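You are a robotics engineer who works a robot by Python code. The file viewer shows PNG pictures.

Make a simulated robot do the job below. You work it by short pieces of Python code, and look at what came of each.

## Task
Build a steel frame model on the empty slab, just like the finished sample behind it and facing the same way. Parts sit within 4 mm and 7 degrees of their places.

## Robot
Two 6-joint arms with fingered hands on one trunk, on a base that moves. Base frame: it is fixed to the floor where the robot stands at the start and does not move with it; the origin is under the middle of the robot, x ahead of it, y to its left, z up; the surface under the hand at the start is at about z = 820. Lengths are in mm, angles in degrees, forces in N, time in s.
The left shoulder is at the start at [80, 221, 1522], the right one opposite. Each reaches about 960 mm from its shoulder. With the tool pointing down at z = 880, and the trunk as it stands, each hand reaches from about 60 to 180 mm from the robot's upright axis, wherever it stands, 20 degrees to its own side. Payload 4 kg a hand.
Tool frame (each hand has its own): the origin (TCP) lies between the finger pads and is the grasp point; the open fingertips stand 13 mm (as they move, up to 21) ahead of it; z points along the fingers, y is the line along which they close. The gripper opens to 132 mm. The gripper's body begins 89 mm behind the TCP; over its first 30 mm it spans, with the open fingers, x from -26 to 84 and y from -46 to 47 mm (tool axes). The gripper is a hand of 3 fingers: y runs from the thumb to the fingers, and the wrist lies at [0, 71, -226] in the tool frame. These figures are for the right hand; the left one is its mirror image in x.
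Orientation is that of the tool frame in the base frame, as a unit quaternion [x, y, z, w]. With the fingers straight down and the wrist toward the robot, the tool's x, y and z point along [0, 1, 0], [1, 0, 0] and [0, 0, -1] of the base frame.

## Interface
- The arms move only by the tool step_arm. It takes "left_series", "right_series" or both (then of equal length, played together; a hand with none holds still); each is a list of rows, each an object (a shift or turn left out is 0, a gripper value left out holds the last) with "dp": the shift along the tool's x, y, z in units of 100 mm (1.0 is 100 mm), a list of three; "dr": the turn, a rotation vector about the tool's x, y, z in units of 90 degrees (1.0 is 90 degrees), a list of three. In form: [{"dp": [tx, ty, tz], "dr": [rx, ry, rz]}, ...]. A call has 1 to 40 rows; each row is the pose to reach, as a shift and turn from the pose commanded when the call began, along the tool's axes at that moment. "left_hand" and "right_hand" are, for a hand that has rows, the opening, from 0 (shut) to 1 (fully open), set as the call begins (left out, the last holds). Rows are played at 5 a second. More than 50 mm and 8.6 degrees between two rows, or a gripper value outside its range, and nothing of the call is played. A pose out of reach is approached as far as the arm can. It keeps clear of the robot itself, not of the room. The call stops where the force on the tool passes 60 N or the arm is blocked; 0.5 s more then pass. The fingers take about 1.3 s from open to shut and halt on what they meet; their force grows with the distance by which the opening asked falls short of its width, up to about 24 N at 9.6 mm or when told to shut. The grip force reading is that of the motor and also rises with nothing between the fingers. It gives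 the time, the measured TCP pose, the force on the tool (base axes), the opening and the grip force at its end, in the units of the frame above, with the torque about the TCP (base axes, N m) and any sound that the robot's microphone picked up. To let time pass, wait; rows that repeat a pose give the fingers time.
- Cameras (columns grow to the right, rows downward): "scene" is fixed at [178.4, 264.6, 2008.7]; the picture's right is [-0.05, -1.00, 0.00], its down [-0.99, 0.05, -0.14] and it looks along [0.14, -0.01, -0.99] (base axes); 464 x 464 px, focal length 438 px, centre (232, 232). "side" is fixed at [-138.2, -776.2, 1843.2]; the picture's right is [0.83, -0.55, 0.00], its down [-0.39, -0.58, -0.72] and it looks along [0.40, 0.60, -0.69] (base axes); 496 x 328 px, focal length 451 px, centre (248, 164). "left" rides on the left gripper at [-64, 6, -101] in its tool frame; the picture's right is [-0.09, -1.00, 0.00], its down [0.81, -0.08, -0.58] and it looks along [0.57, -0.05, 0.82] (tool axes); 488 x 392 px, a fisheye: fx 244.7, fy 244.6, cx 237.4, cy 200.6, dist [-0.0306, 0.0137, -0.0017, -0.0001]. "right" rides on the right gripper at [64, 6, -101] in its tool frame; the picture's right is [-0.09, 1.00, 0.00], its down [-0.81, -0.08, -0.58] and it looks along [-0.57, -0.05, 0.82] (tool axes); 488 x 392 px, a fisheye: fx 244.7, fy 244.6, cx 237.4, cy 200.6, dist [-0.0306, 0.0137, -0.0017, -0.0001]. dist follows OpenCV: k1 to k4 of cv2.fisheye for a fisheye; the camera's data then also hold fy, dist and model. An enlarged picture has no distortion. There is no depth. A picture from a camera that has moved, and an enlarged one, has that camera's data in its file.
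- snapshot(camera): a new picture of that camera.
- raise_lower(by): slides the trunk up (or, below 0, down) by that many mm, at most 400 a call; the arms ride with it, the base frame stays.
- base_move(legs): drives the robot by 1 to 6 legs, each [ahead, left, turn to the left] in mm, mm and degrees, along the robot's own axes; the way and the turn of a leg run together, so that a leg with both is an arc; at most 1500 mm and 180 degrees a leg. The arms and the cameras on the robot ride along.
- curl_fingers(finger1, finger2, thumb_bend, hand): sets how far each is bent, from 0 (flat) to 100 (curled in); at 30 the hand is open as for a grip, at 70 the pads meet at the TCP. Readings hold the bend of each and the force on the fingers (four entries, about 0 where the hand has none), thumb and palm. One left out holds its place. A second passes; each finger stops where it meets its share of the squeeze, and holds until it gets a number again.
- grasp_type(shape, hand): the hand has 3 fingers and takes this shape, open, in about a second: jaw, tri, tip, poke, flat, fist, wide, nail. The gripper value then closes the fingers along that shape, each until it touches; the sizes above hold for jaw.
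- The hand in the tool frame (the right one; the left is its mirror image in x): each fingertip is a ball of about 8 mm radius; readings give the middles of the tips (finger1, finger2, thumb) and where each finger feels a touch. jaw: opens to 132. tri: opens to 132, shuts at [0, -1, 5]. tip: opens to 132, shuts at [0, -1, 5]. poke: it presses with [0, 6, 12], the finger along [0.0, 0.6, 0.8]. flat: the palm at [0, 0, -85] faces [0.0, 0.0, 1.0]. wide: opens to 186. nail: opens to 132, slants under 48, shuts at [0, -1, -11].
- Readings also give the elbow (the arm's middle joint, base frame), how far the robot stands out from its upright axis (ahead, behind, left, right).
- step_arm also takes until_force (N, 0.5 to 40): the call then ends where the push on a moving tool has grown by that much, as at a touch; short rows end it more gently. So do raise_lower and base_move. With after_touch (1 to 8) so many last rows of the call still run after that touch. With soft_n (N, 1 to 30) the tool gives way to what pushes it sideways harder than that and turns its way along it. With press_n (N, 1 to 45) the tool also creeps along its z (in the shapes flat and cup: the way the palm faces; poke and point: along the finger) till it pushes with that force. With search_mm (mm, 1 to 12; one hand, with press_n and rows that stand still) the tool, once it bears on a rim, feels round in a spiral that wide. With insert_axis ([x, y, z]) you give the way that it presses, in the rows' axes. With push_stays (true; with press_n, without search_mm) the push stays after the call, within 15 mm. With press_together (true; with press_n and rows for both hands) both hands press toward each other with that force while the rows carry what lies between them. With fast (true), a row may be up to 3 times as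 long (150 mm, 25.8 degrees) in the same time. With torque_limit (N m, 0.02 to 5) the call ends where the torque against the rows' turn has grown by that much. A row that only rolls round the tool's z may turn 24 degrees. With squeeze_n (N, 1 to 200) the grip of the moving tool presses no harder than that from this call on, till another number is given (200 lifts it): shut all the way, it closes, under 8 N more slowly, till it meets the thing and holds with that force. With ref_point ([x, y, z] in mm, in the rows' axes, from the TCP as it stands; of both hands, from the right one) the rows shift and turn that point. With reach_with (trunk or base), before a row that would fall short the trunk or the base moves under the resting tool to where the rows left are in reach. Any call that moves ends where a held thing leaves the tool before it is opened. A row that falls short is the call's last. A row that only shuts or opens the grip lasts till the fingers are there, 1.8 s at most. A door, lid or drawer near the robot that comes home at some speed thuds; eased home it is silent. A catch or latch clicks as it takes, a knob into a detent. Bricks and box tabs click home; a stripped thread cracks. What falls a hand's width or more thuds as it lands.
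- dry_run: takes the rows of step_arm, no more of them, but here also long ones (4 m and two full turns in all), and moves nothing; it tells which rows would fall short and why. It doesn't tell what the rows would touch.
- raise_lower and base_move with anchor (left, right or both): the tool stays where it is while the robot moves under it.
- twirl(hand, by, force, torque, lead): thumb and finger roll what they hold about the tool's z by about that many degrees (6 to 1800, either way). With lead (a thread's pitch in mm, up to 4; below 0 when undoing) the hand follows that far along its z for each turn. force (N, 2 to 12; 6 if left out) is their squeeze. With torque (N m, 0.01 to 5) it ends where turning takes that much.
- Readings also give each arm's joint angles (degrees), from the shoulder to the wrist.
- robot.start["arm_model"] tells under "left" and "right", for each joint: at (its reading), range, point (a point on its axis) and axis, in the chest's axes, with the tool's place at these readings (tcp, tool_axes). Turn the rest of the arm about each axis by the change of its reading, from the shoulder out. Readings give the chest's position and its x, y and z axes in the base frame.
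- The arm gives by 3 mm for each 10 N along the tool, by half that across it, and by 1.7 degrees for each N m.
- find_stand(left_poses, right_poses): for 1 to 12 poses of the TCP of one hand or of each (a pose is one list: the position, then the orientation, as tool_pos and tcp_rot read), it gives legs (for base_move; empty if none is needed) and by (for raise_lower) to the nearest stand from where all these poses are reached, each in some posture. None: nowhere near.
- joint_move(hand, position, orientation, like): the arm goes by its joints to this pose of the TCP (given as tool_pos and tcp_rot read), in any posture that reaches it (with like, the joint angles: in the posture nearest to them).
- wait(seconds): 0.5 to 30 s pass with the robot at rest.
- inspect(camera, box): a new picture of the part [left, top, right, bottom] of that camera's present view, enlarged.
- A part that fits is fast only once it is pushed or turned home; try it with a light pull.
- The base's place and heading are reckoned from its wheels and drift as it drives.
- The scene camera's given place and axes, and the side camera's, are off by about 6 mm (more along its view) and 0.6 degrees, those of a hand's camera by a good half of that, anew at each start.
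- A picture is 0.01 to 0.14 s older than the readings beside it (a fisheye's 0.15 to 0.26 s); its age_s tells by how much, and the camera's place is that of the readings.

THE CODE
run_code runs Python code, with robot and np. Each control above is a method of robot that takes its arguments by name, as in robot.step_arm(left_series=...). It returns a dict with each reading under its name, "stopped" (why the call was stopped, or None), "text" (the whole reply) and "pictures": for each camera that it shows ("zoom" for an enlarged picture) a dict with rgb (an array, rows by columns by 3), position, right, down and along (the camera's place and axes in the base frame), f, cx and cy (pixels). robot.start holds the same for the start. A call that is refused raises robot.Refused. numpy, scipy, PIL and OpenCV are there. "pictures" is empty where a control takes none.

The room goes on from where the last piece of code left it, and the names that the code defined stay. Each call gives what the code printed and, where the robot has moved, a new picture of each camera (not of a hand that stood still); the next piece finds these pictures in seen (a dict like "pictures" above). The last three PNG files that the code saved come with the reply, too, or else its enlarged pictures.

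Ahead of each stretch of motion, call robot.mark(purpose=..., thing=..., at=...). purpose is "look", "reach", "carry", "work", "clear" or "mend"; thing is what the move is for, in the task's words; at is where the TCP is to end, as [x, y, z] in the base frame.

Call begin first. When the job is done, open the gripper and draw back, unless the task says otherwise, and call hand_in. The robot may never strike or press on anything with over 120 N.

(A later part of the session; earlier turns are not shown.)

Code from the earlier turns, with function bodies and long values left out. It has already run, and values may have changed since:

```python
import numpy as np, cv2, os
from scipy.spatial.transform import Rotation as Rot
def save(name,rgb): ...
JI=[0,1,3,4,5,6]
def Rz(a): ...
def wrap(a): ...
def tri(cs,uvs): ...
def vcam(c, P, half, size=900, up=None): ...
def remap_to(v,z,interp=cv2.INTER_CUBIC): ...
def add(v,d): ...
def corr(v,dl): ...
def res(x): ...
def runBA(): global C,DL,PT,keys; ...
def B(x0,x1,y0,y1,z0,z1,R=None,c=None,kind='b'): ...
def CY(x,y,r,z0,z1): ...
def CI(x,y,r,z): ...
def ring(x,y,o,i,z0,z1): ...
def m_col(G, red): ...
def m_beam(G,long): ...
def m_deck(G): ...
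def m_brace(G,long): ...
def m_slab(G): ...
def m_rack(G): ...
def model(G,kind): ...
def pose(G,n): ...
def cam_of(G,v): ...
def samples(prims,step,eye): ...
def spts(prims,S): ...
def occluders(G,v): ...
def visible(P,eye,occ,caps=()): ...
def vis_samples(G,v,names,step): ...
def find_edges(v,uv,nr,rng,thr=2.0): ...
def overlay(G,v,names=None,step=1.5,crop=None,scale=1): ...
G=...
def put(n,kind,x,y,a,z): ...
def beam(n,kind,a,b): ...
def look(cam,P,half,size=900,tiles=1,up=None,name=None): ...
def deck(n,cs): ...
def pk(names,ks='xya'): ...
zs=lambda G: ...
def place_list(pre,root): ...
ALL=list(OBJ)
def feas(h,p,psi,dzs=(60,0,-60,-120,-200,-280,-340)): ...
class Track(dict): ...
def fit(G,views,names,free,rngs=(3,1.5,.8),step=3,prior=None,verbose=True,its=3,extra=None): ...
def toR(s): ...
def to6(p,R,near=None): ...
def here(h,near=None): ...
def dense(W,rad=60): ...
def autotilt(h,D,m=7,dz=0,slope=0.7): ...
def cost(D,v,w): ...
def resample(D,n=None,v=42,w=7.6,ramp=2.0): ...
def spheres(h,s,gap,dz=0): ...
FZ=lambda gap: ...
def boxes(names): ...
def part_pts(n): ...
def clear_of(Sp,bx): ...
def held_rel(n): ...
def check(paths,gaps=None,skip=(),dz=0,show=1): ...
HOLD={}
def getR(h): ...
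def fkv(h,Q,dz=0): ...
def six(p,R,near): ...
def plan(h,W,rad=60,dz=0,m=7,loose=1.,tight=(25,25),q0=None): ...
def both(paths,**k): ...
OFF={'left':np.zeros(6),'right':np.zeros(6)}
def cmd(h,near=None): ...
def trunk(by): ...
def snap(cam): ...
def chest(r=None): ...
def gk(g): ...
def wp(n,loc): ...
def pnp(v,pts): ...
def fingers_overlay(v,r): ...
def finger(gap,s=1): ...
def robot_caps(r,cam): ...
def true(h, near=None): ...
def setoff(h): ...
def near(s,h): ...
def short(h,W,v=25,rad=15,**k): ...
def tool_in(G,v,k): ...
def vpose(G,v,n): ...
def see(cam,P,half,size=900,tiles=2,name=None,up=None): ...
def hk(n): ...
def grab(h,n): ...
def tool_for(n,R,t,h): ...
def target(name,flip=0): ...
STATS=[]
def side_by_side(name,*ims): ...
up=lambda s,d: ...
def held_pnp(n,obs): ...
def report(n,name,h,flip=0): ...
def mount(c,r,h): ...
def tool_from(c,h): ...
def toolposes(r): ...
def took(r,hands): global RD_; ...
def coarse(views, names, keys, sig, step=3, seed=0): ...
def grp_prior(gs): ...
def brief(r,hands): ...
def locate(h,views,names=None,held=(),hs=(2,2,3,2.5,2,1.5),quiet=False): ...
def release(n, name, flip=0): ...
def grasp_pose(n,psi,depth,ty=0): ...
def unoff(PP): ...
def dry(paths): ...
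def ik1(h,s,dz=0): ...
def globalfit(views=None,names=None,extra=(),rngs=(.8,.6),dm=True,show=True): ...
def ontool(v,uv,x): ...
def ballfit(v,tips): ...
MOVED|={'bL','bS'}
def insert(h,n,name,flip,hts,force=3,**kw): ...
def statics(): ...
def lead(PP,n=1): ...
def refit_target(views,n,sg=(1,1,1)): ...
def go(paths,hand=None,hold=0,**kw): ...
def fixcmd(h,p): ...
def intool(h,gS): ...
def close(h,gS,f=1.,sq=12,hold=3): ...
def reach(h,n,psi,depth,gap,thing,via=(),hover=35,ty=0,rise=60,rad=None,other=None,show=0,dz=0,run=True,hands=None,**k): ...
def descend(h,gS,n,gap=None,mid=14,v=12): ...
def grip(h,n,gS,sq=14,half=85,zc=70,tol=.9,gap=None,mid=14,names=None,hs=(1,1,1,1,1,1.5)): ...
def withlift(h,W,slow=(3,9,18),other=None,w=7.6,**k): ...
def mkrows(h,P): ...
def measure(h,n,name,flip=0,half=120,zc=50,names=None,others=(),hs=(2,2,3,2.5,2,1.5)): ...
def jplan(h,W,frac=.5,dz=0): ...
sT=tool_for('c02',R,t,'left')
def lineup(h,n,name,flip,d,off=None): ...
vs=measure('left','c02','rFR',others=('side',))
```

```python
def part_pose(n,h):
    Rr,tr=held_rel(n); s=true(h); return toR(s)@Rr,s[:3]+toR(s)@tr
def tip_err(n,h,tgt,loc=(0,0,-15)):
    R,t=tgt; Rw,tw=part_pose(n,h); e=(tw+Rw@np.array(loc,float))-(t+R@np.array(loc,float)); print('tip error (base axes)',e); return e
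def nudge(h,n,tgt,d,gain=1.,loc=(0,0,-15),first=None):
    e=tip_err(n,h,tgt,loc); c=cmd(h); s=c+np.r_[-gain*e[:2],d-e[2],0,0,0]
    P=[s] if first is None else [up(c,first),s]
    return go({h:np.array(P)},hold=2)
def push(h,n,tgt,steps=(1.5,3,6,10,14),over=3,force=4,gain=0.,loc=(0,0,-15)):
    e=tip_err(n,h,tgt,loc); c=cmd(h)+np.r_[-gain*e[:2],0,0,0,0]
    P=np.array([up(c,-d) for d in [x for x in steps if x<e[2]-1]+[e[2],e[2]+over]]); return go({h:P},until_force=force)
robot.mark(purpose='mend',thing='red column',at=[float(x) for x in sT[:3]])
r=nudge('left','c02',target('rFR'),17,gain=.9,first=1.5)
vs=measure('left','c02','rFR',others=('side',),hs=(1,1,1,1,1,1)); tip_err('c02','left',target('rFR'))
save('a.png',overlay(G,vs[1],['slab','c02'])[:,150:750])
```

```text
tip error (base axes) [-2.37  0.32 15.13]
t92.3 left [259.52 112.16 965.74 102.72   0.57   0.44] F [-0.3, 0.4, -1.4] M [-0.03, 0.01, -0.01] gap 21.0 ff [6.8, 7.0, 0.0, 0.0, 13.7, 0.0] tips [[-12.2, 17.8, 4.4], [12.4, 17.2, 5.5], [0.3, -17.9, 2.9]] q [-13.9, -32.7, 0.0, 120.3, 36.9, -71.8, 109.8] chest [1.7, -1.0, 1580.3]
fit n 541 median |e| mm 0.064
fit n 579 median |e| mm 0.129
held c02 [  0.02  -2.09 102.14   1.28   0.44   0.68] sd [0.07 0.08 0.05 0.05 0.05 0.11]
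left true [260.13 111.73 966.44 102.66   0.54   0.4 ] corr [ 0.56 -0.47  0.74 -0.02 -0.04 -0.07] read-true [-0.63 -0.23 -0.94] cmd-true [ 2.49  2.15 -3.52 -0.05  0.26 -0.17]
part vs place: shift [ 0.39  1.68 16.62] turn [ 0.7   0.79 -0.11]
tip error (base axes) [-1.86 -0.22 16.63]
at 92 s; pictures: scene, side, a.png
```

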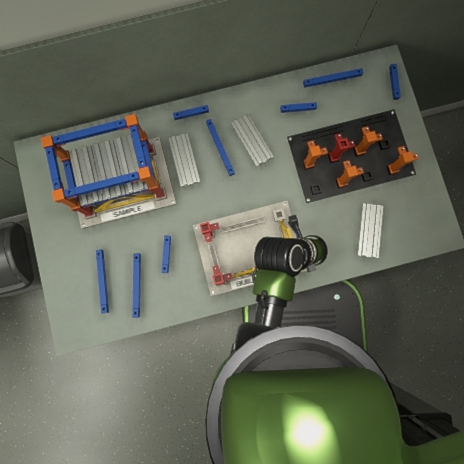

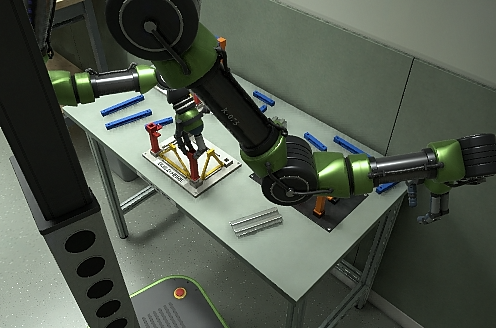

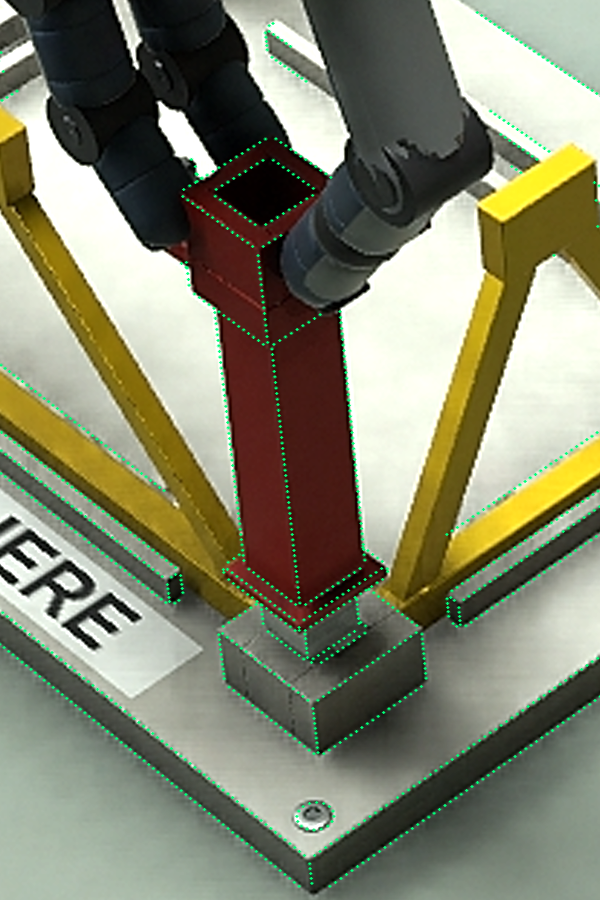

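```python
r=nudge('left','c02',target('rFR'),16.0,gain=1)
vs=measure('left','c02','rFR',others=('side',),hs=(1,1,1,1,1,1)); tip_err('c02','left',target('rFR'))
save('a.png',overlay(G,vs[1],['slab','c02'])[:,150:750])
```

```text
tip error (base axes) [-1.86 -0.22 16.63]
t93.1 left [263.59 113.12 967.49 102.74   0.71   0.31] F [0.0, 0.6, -1.6] M [-0.03, 0.02, 0.0] gap 21.0 ff [6.7, 7.0, 0.0, 0.0, 13.7, 0.1] tips [[-12.2, 17.8, 4.4], [12.4, 17.2, 5.5], [0.3, -17.9, 2.9]] q [-13.8, -32.2, 0.0, 120.0, 36.9, -72.0, 109.8] chest [1.8, -1.0, 1580.3]
fit n 463 median |e| mm 0.055
fit n 575 median |e| mm 0.131
held c02 [  0.21  -2.25 101.92   1.41   0.64   0.68] sd [0.07 0.08 0.05 0.05 0.05 0.11]
left true [262.49 110.8  966.16 102.65   0.64   0.35] corr [-1.04 -2.29 -1.37 -0.08  0.01 -0.1 ] read-true [ 0.81  0.6  -0.06] cmd-true [ 1.99  3.3  -3.87 -0.04  0.17 -0.12]
part vs place: shift [-1.03 -0.35 16.56] turn [ 0.84  0.82 -0.12]
tip error (base axes) [ 0.39 -1.19 16.56]
at 93 s; pictures: scene, side, a.png
```

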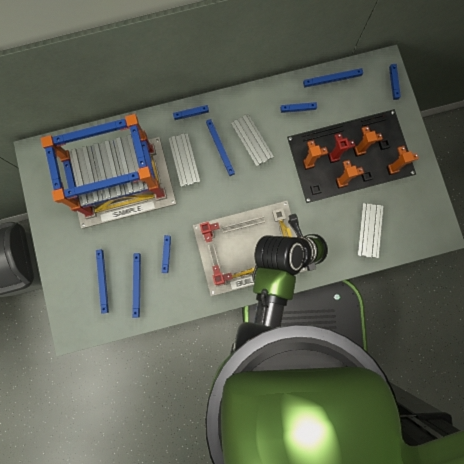

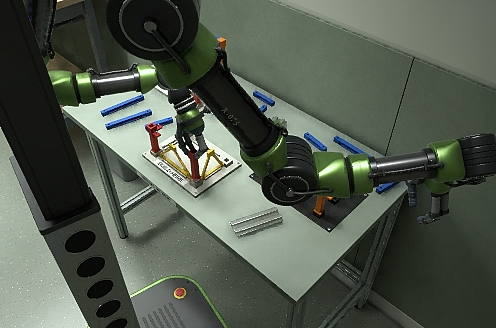

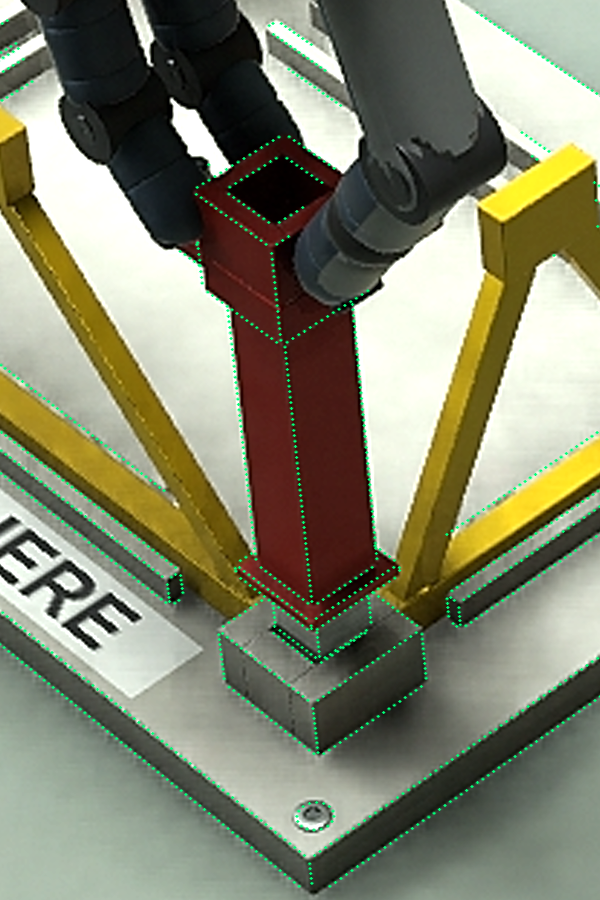

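```python
c=cmd('left')+np.array([-0.1,1.0,0,0,0,0]); P=np.array([up(c,-d) for d in (0,.6,1.5,3,6,10,14,16.5,19.5)])
r=go({'left':P},until_force=4)
vs=measure('left','c02','rFR',others=('side',),hs=(1.5,1.5,1,1,1,1)); tip_err('c02','left',target('rFR'))
save('a.png',overlay(G,vs[1],['slab','c02'])[:,150:750])
```

```text
t94.7 left [263.29 112.83 965.06 102.73   0.66   0.38] F [0.1, 0.1, 0.4] M [0.02, -0.02, 0.01] gap 20.8 ff [7.0, 6.2, 0.0, 0.0, 13.1, 0.0] tips [[-12.3, 16.9, 5.2], [11.9, 17.3, 5.2], [0.0, -18.2, 3.5]] q [-13.7, -32.2, 0.0, 119.8, 37.0, -71.8, 109.6] chest [1.8, -0.9, 1580.3]
  >> stopped in row 6 (left hand): the force on the tool changed by as much as was asked; the commanded pose now lies on the row's line, as far along as the tool got []
fit n 504 median |e| mm 0.073
fit n 602 median |e| mm 0.159
held c02 [ -0.82  -0.85 102.24   0.3   -0.05   0.83] sd [0.07 0.06 0.05 0.04 0.05 0.11]
left true [262.96 111.84 965.26 102.69   0.57   0.4 ] corr [-0.32 -0.87  0.17 -0.1   0.   -0.04] read-true [ 0.04  0.86 -0.36] cmd-true [ 1.42  3.26 -3.87 -0.08  0.23 -0.17]
part vs place: shift [ 1.17 -1.95 15.34] turn [ 0.2  -0.21 -0.23]
tip error (base axes) [ 1.59  1.6  15.34]
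at 95 s; pictures: scene, side, a.png
```

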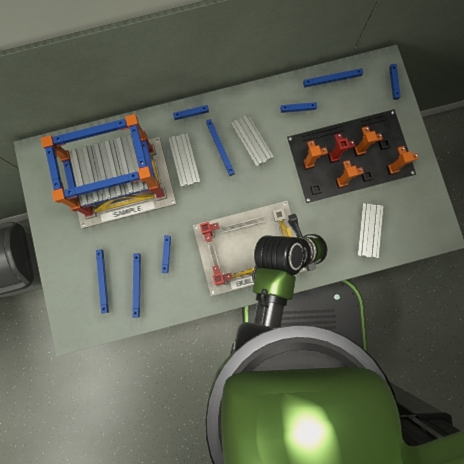

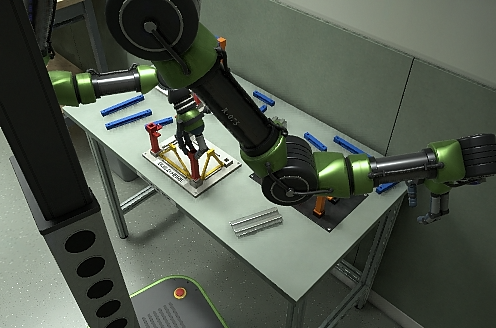

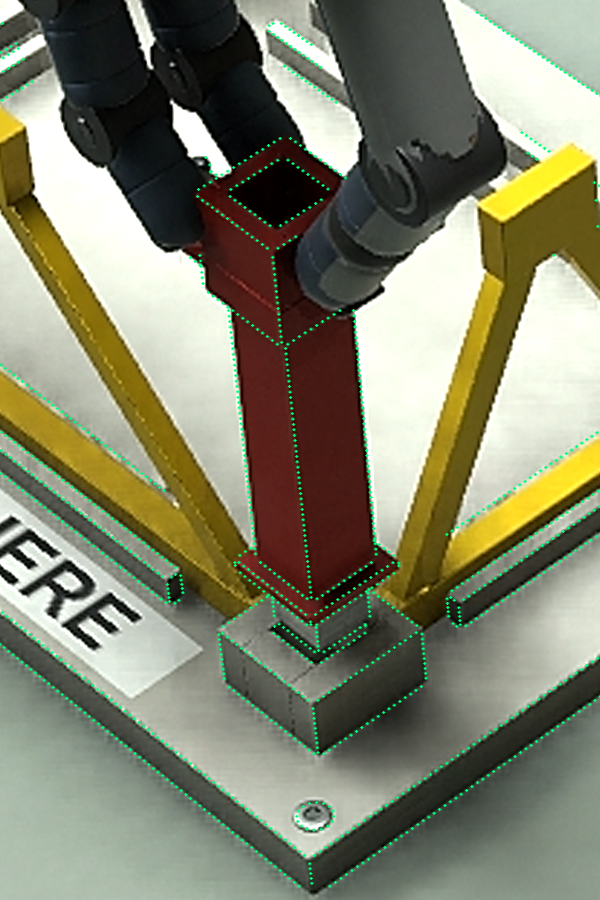

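```python
def peg_rows(h,n,tgt,keys,L=15):
    # keys: (x, y, depth of the peg's end under the rim, lean x, lean y) in the slab's axes
    R,t=tgt; A=Rz(G['slab.a']); out=[]
    for x,y,d,lx,ly in keys:
        Rl=Rot.from_rotvec(A@np.radians([-ly,lx,0])).as_matrix()@R; tip=t+A@[x,y,-d]
        out.append(tool_for(n,Rl,tip+Rl@[0,0,L],h)+OFF[h])
    return np.array(out)
keys=[(1.9,1.3,-.3,-1,-1),(1.9,1.4,-.2,-2,-2),(1.7,1.4,0,-3,-3),(.8,.6,.5,-3,-3),(-.7,-.6,.9,-3,-3),(-2.2,-1.8,1.2,-3,-3),(-2.4,-2,2.5,-3,-3),(-2,-1.6,4.5,-3,-3),(-2,-1.6,4.5,-3,-3)]
P=peg_rows('left','c02',target('rFR'),keys); print(cmd('left')); print(P); check({'left':P-OFF['left']},dict(left=21),show=0)
r=go({'left':P},until_force=6)
vs=measure('left','c02','rFR',others=('side',),hs=(2,2,1,1.5,1.5,1)); tip_err('c02','left',target('rFR'))
save('a.png',overlay(G,vs[1],['slab','c02'])[:,150:750])
```

```text
[264.38 115.1  961.39 102.61   0.8    0.23]
[[262.3  113.08 961.31 102.85   1.57  -0.98]
 [260.71 110.74 961.1  102.89   2.56  -2.  ]
 [258.95 108.27 960.71 102.94   3.55  -3.01]
 [258.24 107.3  960.21 102.94   3.55  -3.01]
 [257.03 105.81 959.81 102.94   3.55  -3.01]
 [255.82 104.32 959.51 102.94   3.55  -3.01]
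 [255.67 104.08 958.21 102.94   3.55  -3.01]
 [255.97 104.55 956.21 102.94   3.55  -3.01]
 [255.97 104.55 956.21 102.94   3.55  -3.01]]
{'left m': (26.1, 2), 'left': (45.9, 'p_yR', 0), 'arms': (302, 0)}
t97.1 left [255.27 101.29 963.64 102.9    3.4   -2.98] F [0.4, 0.5, 0.7] M [0.04, -0.05, 0.01] gap 20.8 ff [7.5, 6.1, 0.0, 0.0, 13.4, 0.0] tips [[-12.3, 16.9, 5.2], [11.9, 17.3, 5.2], [0.1, -18.2, 4.4]] q [-23.7, -33.9, 0.0, 121.0, 30.3, -64.5, 117.5] chest [1.8, -0.8, 1580.2]
  >> stopped in row 9 (left hand): the force on the tool changed by as much as was asked; the commanded pose now lies on the row's line, as far along as the tool got []
fit n 568 median |e| mm 0.054
fit n 657 median |e| mm 0.135
held c02 [ -3.82   1.32 101.69  -1.11  -1.72   0.84] sd [0.05 0.05 0.05 0.03 0.04 0.09]
left true [254.66 101.37 963.89 102.83   3.34  -3.  ] corr [-0.66  0.12  0.27 -0.06 -0.03 -0.07] read-true [-0.26 -0.27 -0.89] cmd-true [ 1.47  3.33 -4.29  0.1   0.21 -0.01]
part vs place: shift [-0.15 -0.58 15.11] turn [-4.82 -4.43 -0.22]
tip error (base axes) [ 1.58  1.38 15.21]
at 97 s; pictures: scene, left, side, a.png
```

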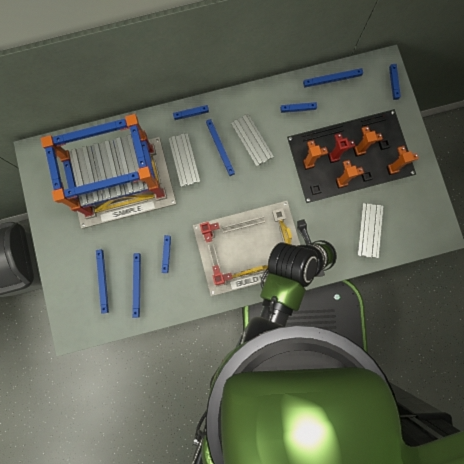

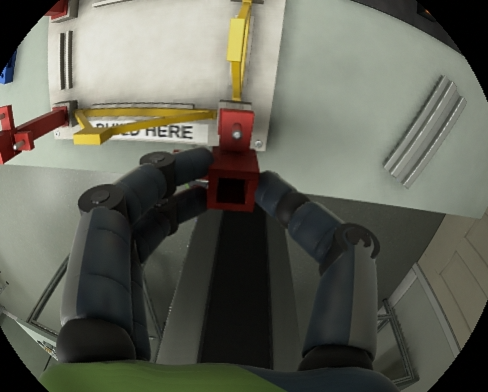

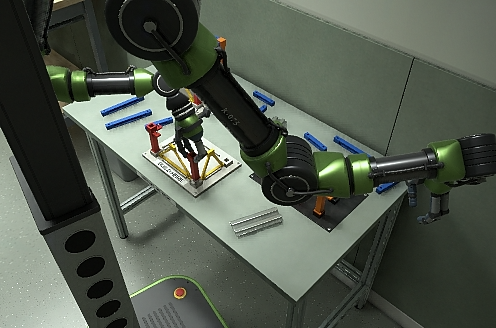

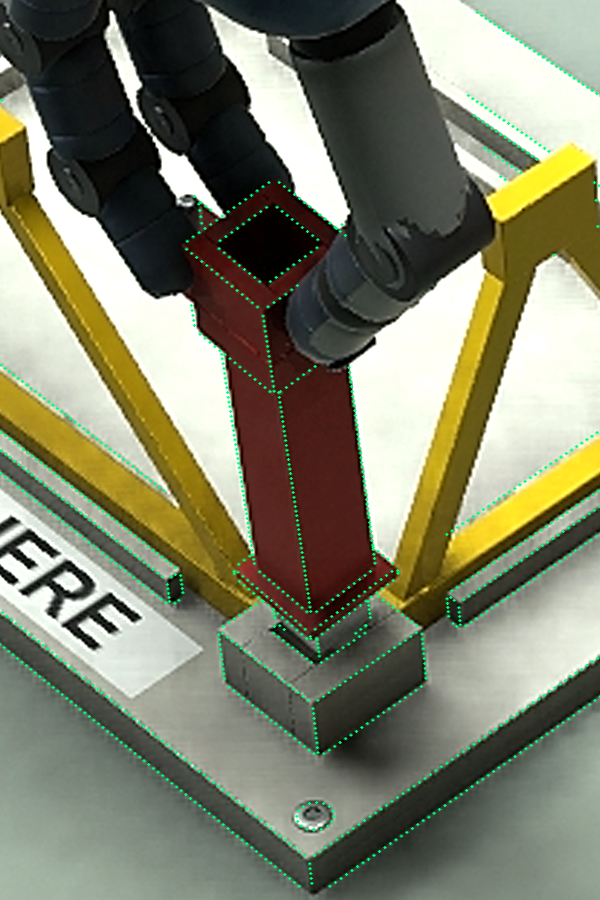

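```python
A6=lambda x,y,z=0:np.r_[Rz(G['slab.a'])@[x,y,z],0,0,0]
c=cmd('left'); P=np.array([c+A6(0,0,.6),c+A6(-.6,-.6,1.1)])
r=go({'left':P},hold=2)
vs=measure('left','c02','rFR',others=('side',),hs=(2,2,1,1.5,1.5,1)); tip_err('c02','left',target('rFR'))
vz=see('side',target('rFR')[1],28,700,1)
side_by_side('a.png',overlay(G,vs[1],['slab','c02'])[:,150:750],overlay(G,vz,['slab','c02']))
```

```text
t98.0 left [252.42 101.8  965.43 102.84   3.31  -2.99] F [1.3, 0.1, -1.0] M [-0.02, 0.01, -0.04] gap 20.8 ff [6.9, 6.2, 0.0, 0.0, 13.3, 0.0] tips [[-12.3, 16.9, 5.2], [11.9, 17.3, 5.2], [0.1, -18.2, 4.4]] q [-23.9, -34.1, 0.0, 121.3, 30.3, -64.5, 117.8] chest [1.6, -0.9, 1580.3]
fit n 607 median |e| mm 0.047
fit n 609 median |e| mm 0.111
held c02 [ -1.33  -0.29 102.17  -0.19  -0.29   0.97] sd [0.06 0.05 0.05 0.04 0.04 0.1 ]
left true [253.78 101.18 965.3  102.82   3.29  -3.02] corr [ 1.31 -0.62 -0.09 -0.01 -0.03 -0.03] read-true [-0.88  0.32 -0.8 ] cmd-true [ 1.89  2.8  -4.61  0.12  0.25  0.01]
part vs place: shift [-1.82  2.73 15.82] turn [-3.42 -3.47 -0.34]
tip error (base axes) [-1.6  -1.28 15.87]
at 98 s; pictures: scene, side, a.png
```

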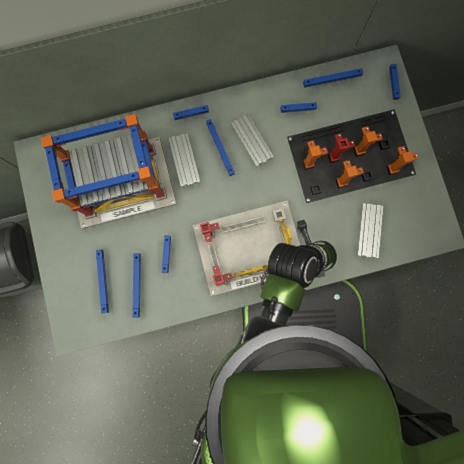

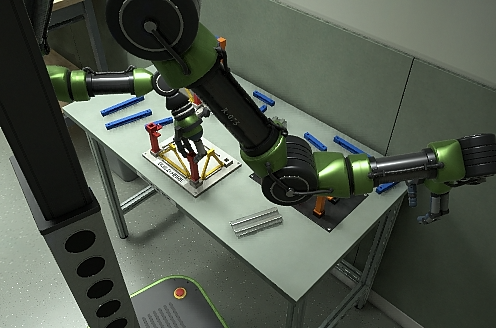

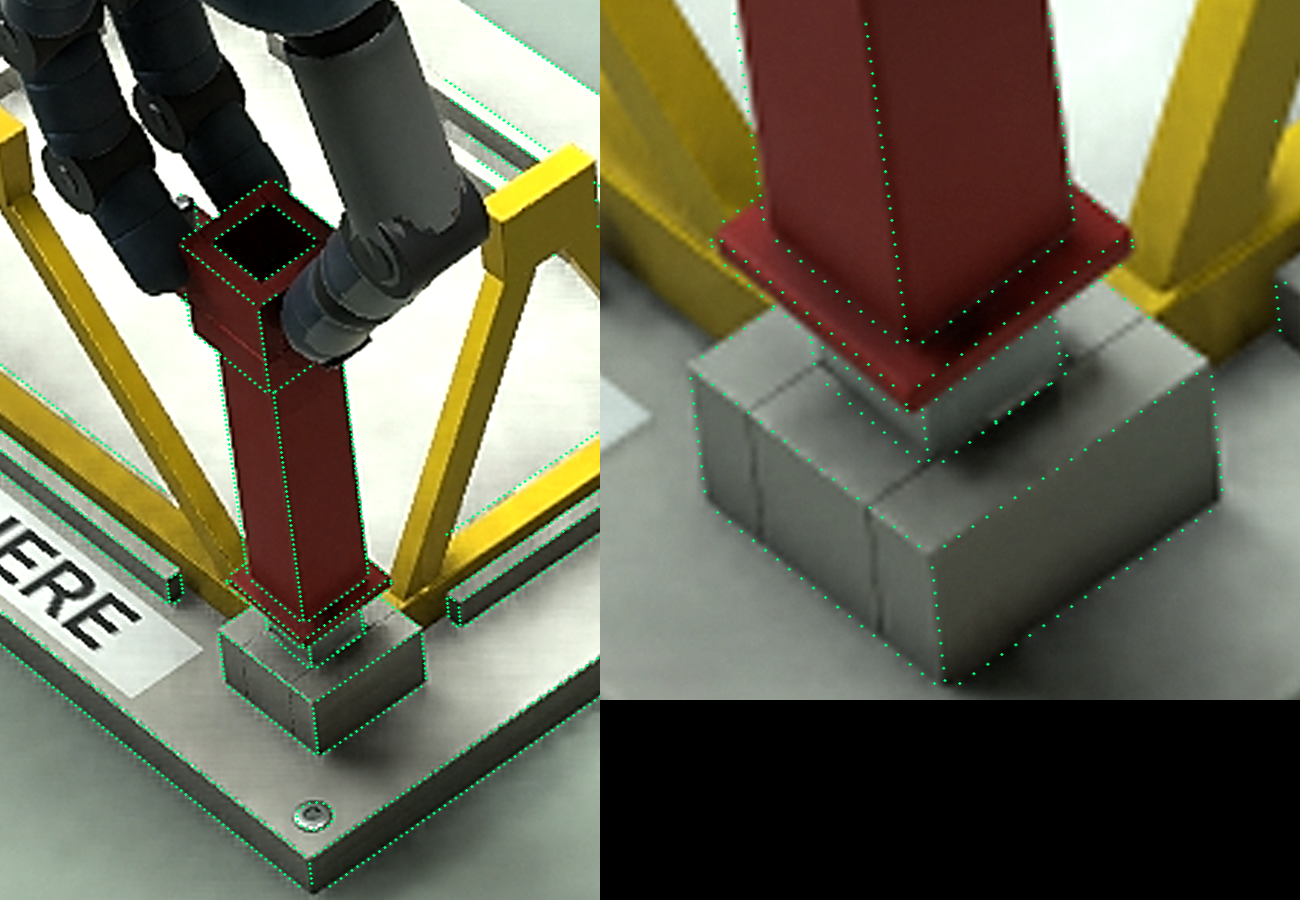

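```python
def lead_corner(n,h,tgt,sx,sy):
    R,t=tgt; Rw,tw=part_pose(n,h); A=Rz(G['slab.a'])
    cs=np.array([A.T@(tw+Rw@[a*7,b*7,-15]-t) for a in(1,-1) for b in(1,-1)]); ctr=cs.mean(0)
    print('peg centre (slab axes)',ctr,'corner heights over the rim',np.sort(cs[:,2]),'lean',np.degrees((A.T@Rw[:,2])[:2])); return ctr,cs[:,2].min()
tg=target('rFR'); lead_corner('c02','left',tg,-1,-1)
keys=[(-1,-.3,-2.2,-3.6,-3.6),(1.2,1.5,-3,-5.2,-5.2),(2.8,2.8,-3,-7,-7)]
P=peg_rows('left','c02',tg,keys); P2=peg_rows('left','c02',tg,[(2,2,-1.2,-7,-7),(-3,-3,0,-7,-7)])
Q=np.array([ik1('left',s-OFF['left'])[0][JI] for s in np.r_[[cmd('left')],P,P2]]); print(np.diff(Q,axis=0))
check({'left':P-OFF['left']},dict(left=21),show=1)
r=go({'left':P},hold=2)
vs=measure('left','c02','rFR',others=('side',),hs=(2,2,1,1.5,1.5,1)); lead_corner('c02','left',tg,-1,-1)
vz=see('side',tg[1],28,700,1)
side_by_side('a.png',overlay(G,vs[1],['slab','c02'])[:,150:750],overlay(G,vz,['slab','c02']))
```

```text
peg centre (slab axes) [-1.83 -0.92  0.87] corner heights over the rim [0.03 0.86 0.88 1.71] lean [-3.42 -3.46]
[[-0.19 -0.1   0.28 -0.43  0.19  0.57]
 [-3.79 -0.2   0.32 -3.73  1.96  3.71]
 [-4.7  -0.07  0.03 -4.66  2.1   4.88]
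 [-0.4   0.04 -0.32 -0.13  0.41  0.31]
 [-2.5   0.05 -0.22 -1.2   1.05  2.62]]
 0 | l [254 102 967 103   3  -3] q[-24 -34 122  30 -65 118] m 25   53 p_yR held    1 slab | arms 302
 1 | l [253 100 967 103   5  -5] q[-28 -34 122  26 -63 122] m 25   54 p_yR held    2 slab | arms 302
 2 | l [252  97 966 103   7  -7] q[-32 -34 122  22 -61 127] m 25   55 p_yR held    1 slab | arms 302
{'left m': (25.1, 2), 'left': (52.6, 'p_yR', 0), 'arms': (302, 0)}
t99.3 left [252.03  98.53 965.03 103.56   6.92  -6.76] F [0.6, -0.3, -0.6] M [-0.02, 0.0, 0.02] gap 20.8 ff [6.7, 6.2, 0.0, 0.0, 13.0, 0.0] tips [[-12.3, 16.9, 5.2], [11.9, 17.3, 5.2], [0.1, -18.2, 4.4]] q [-32.7, -34.5, 0.0, 121.9, 21.1, -60.2, 127.3] chest [1.7, -0.8, 1580.3]
fit n 740 median |e| mm 0.071
fit n 587 median |e| mm 0.104
held c02 [ -0.09  -0.71 102.25   0.08   0.39   0.84] sd [0.06 0.05 0.06 0.03 0.04 0.1 ]
left true [252.79  97.92 966.05 103.62   6.85  -6.82] corr [ 0.61 -0.45  1.08 -0.06 -0.07  0.05] read-true [-1.09  0.18  0.05] cmd-true [ 1.06  2.12 -4.55 -0.02  0.15  0.14]
part vs place: shift [ 1.26 -0.91 17.5 ] turn [-6.45 -6.83  0.29]
peg centre (slab axes) [2.58 3.04 2.7 ] corner heights over the rim [1.09 2.66 2.74 4.31] lean [-6.4  -6.81]
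at 99 s; pictures: scene, left, side, a.png
```

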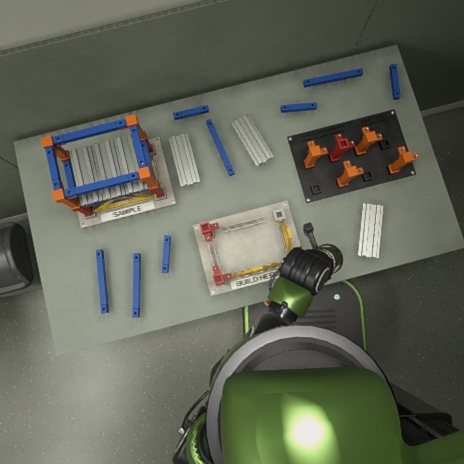

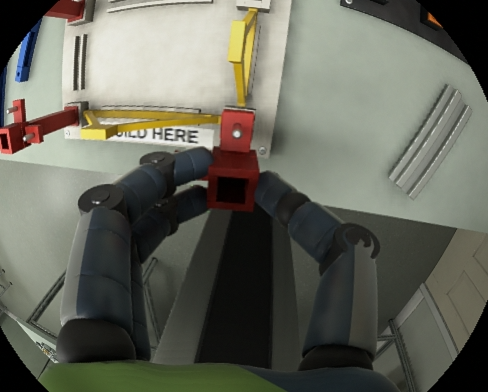

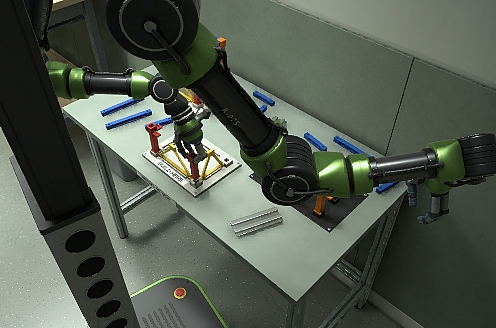

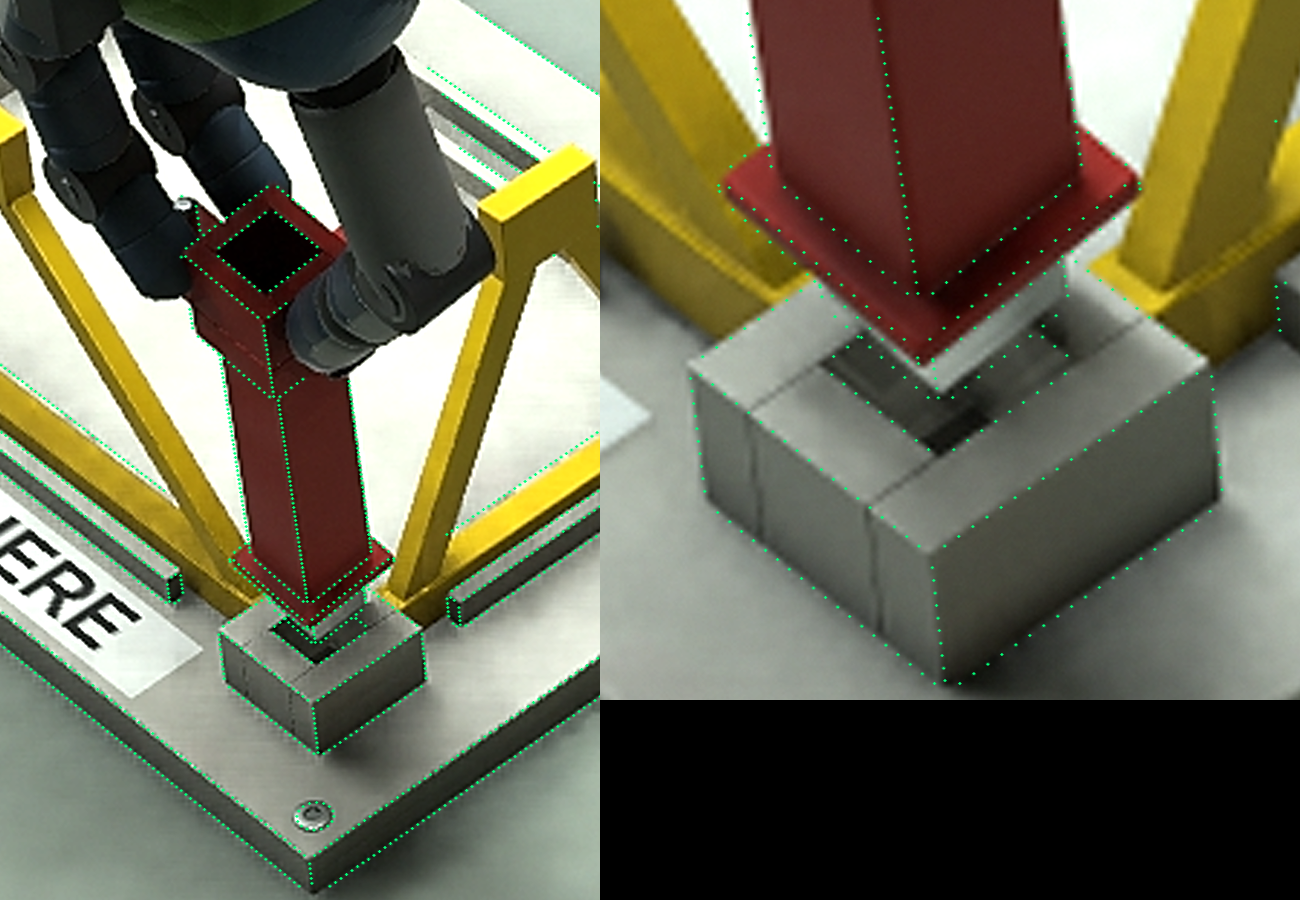

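```python
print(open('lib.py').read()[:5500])
print({k:round(v,2) for k,v in G.items() if '.' not in k})
print(ALL, HOLD, MOVED)
tg=target('rFR'); lead_corner('c02','left',tg,-1,-1); print(cmd('left'),true('left'),OFF)
```

```text
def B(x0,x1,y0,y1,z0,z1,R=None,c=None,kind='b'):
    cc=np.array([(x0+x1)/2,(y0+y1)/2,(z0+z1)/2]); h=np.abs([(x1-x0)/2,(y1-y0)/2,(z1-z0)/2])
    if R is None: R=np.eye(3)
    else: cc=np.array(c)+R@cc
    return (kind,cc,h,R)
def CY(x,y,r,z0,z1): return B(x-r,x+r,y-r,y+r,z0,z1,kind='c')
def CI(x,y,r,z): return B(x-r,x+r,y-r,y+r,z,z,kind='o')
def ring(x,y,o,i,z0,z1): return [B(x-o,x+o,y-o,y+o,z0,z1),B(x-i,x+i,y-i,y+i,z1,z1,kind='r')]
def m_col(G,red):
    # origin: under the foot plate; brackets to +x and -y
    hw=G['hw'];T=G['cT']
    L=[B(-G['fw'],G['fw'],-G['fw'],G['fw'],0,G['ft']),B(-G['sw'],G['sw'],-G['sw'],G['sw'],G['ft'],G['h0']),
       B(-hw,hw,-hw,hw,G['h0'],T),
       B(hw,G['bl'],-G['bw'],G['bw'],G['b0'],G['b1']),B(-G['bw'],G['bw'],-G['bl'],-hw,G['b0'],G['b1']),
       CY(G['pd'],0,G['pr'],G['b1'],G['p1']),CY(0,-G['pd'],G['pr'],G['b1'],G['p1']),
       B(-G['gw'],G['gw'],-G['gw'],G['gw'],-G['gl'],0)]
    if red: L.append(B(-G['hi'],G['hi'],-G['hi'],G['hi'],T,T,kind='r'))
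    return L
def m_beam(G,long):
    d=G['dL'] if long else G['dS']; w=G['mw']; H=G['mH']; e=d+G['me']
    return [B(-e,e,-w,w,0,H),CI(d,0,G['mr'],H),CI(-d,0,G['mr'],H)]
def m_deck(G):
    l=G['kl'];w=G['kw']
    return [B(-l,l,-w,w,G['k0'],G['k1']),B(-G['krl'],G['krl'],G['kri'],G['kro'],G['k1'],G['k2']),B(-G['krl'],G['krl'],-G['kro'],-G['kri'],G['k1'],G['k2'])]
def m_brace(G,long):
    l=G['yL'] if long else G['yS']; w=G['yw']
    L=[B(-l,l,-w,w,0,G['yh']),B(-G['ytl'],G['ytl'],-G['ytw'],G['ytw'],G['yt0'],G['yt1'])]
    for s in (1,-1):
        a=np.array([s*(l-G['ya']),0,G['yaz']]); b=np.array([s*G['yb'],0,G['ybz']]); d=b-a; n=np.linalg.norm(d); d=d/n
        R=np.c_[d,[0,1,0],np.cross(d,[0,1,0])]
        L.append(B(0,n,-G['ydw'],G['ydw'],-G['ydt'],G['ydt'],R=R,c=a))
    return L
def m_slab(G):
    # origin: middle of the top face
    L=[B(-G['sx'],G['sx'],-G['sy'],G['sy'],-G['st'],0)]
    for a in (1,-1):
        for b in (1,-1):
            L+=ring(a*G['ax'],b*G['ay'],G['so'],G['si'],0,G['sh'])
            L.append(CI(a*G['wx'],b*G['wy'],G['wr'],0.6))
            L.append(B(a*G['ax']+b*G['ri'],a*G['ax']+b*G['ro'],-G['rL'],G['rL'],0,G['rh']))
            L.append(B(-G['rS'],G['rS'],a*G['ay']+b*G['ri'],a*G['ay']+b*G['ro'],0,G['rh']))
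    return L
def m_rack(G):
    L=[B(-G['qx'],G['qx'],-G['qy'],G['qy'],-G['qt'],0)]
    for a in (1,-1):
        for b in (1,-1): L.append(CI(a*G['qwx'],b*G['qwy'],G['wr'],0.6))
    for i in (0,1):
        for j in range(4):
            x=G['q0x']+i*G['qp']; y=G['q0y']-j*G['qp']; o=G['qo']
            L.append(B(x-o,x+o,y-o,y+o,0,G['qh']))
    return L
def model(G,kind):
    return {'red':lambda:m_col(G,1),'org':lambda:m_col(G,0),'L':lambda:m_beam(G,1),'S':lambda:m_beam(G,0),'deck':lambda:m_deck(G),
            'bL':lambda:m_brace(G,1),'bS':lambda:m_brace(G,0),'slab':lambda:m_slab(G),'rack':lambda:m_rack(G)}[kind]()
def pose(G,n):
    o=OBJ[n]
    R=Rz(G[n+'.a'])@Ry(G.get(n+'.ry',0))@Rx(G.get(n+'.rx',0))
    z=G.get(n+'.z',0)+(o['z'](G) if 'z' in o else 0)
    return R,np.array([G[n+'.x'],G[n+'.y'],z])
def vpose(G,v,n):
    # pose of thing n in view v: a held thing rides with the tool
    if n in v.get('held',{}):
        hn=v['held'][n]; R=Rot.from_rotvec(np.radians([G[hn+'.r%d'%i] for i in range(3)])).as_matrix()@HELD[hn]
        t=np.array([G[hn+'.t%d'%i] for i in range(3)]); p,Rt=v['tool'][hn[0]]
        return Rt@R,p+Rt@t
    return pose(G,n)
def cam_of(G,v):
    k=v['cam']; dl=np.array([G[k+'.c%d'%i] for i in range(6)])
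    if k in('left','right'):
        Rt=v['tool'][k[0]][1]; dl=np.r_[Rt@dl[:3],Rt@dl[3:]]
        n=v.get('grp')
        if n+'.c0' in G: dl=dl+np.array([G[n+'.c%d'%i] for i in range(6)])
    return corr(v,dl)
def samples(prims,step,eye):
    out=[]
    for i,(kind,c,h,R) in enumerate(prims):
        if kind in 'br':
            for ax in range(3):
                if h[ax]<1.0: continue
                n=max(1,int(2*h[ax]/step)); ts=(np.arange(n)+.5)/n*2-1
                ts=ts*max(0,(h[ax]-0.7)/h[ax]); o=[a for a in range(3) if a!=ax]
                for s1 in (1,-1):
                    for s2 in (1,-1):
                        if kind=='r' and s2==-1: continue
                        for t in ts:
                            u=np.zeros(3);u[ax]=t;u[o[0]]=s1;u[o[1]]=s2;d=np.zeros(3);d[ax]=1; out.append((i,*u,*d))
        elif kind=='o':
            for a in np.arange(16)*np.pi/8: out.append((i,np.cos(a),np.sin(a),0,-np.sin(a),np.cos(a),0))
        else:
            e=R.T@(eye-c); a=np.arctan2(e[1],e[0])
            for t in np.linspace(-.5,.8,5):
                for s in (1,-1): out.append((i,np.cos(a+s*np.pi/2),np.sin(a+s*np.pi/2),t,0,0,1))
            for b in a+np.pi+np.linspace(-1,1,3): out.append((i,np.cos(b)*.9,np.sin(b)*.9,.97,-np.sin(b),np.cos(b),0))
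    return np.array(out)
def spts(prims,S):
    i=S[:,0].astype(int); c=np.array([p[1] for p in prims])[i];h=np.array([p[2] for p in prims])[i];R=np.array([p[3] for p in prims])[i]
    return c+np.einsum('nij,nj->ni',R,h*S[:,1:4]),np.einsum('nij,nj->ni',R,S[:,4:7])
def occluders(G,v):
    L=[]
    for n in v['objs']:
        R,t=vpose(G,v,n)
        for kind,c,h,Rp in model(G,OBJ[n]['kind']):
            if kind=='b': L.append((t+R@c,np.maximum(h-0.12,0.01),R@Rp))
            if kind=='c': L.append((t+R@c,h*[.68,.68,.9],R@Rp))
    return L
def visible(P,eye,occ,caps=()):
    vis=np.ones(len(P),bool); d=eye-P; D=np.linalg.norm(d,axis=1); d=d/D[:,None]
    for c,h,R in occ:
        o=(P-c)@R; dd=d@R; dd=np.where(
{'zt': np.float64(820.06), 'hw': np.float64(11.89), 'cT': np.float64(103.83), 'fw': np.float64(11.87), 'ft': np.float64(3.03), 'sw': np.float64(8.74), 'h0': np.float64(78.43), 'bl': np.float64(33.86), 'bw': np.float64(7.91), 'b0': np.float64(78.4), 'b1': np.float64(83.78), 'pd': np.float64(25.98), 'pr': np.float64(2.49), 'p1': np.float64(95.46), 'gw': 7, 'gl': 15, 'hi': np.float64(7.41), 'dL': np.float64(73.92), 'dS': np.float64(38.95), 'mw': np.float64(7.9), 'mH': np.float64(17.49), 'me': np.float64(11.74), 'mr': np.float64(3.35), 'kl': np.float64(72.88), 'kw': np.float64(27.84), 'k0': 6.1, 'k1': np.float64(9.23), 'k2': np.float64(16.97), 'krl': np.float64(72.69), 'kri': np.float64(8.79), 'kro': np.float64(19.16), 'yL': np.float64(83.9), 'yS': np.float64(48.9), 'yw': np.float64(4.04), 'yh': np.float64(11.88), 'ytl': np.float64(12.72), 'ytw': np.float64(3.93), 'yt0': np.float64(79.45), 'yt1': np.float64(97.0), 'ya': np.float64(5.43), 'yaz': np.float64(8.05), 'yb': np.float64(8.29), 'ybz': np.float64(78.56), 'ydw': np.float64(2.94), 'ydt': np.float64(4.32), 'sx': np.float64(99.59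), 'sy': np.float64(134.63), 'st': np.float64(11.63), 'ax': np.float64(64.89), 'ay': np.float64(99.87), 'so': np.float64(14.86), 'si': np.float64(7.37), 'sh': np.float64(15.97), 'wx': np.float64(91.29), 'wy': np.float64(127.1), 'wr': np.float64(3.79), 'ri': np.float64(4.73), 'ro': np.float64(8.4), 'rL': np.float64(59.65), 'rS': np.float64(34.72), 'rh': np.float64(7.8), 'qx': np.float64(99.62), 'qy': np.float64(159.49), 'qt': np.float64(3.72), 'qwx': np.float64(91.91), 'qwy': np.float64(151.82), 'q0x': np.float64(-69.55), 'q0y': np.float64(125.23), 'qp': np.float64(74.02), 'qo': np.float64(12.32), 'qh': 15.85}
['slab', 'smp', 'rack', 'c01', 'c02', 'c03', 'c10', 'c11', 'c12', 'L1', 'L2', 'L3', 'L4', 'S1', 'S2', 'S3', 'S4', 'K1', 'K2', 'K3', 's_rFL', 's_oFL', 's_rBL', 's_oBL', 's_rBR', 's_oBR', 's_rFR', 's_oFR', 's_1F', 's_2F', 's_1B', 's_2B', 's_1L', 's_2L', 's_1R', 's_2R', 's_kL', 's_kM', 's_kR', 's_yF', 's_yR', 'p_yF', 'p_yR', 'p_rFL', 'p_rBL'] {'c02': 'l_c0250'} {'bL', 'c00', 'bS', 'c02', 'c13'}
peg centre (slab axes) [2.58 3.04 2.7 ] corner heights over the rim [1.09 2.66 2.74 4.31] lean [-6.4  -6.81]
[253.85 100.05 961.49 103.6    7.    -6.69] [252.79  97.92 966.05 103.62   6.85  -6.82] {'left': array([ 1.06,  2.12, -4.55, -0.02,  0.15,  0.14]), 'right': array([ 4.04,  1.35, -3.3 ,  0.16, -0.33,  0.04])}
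at 99 s; pictures: none, as the robot has not moved
```

```python
P=peg_rows('left','c02',tg,[(2,2,-1.4,-6.5,-6.8),(0.5,0.5,-0.7,-6.5,-6.8),(-2.5,-2.5,-0.2,-6.5,-6.8),(-2.5,-2.5,1.5,-6.3,-6.5),(-2.2,-2.2,3.5,-5.8,-5.8)])
print(P)
robot.mark(purpose='carry',thing='front-right lower column',at=[float(x) for x in tool_for('c02',*tg,'left')[:3]])
go({'left':P},until_force=5)
vs=measure('left','c02','rFR',others=('side',),hs=(1,1,1,2,2,1)); lead_corner('c02','left',tg,-1,-1)
save('a.png',overlay(G,vs[0],['slab','c02'],step=4))
```

```text
[[253.35  98.96 960.19 103.31   6.99  -6.72]
 [252.2   97.18 959.49 103.31   6.99  -6.72]
 [249.9   93.61 958.99 103.31   6.99  -6.72]
 [250.17  94.29 957.4  103.28   6.69  -6.51]
 [251.08  96.25 955.66 103.22   6.    -6.  ]]
t100.8 left [248.94  92.08 959.21 103.22   5.95  -6.23] F [0.1, 0.7, 0.2] M [0.08, 0.01, 0.01] gap 20.8 ff [7.0, 6.5, 0.0, 0.0, 12.9, 0.1] tips [[-12.3, 16.9, 5.2], [11.9, 17.3, 5.2], [0.1, -18.2, 4.4]] q [-33.2, -34.3, 0.0, 120.5, 22.5, -58.6, 126.7] chest [1.5, -0.8, 1580.3]
fit n 774 median |e| mm 0.060
fit n 619 median |e| mm 0.124
held c02 [ -2.32   2.56 102.34  -1.83  -0.93   0.92] sd [0.06 0.05 0.06 0.03 0.04 0.1 ]
left true [249.82  92.64 959.74 103.15   6.01  -6.32] corr [ 0.75  0.33  0.6   0.08 -0.07 -0.08] read-true [-0.22 -0.24 -0.54] cmd-true [ 1.26  3.61 -4.08  0.07 -0.01  0.32]
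part vs place: shift [-1.58  1.72 11.43] turn [-7.29 -7.89 -0.16]
peg centre (slab axes) [ 0.18  0.47 -3.31] corner heights over the rim [-5.15 -3.38 -3.23 -1.46] lean [-7.26 -7.83]
at 101 s; pictures: scene, left, side, a.png
```

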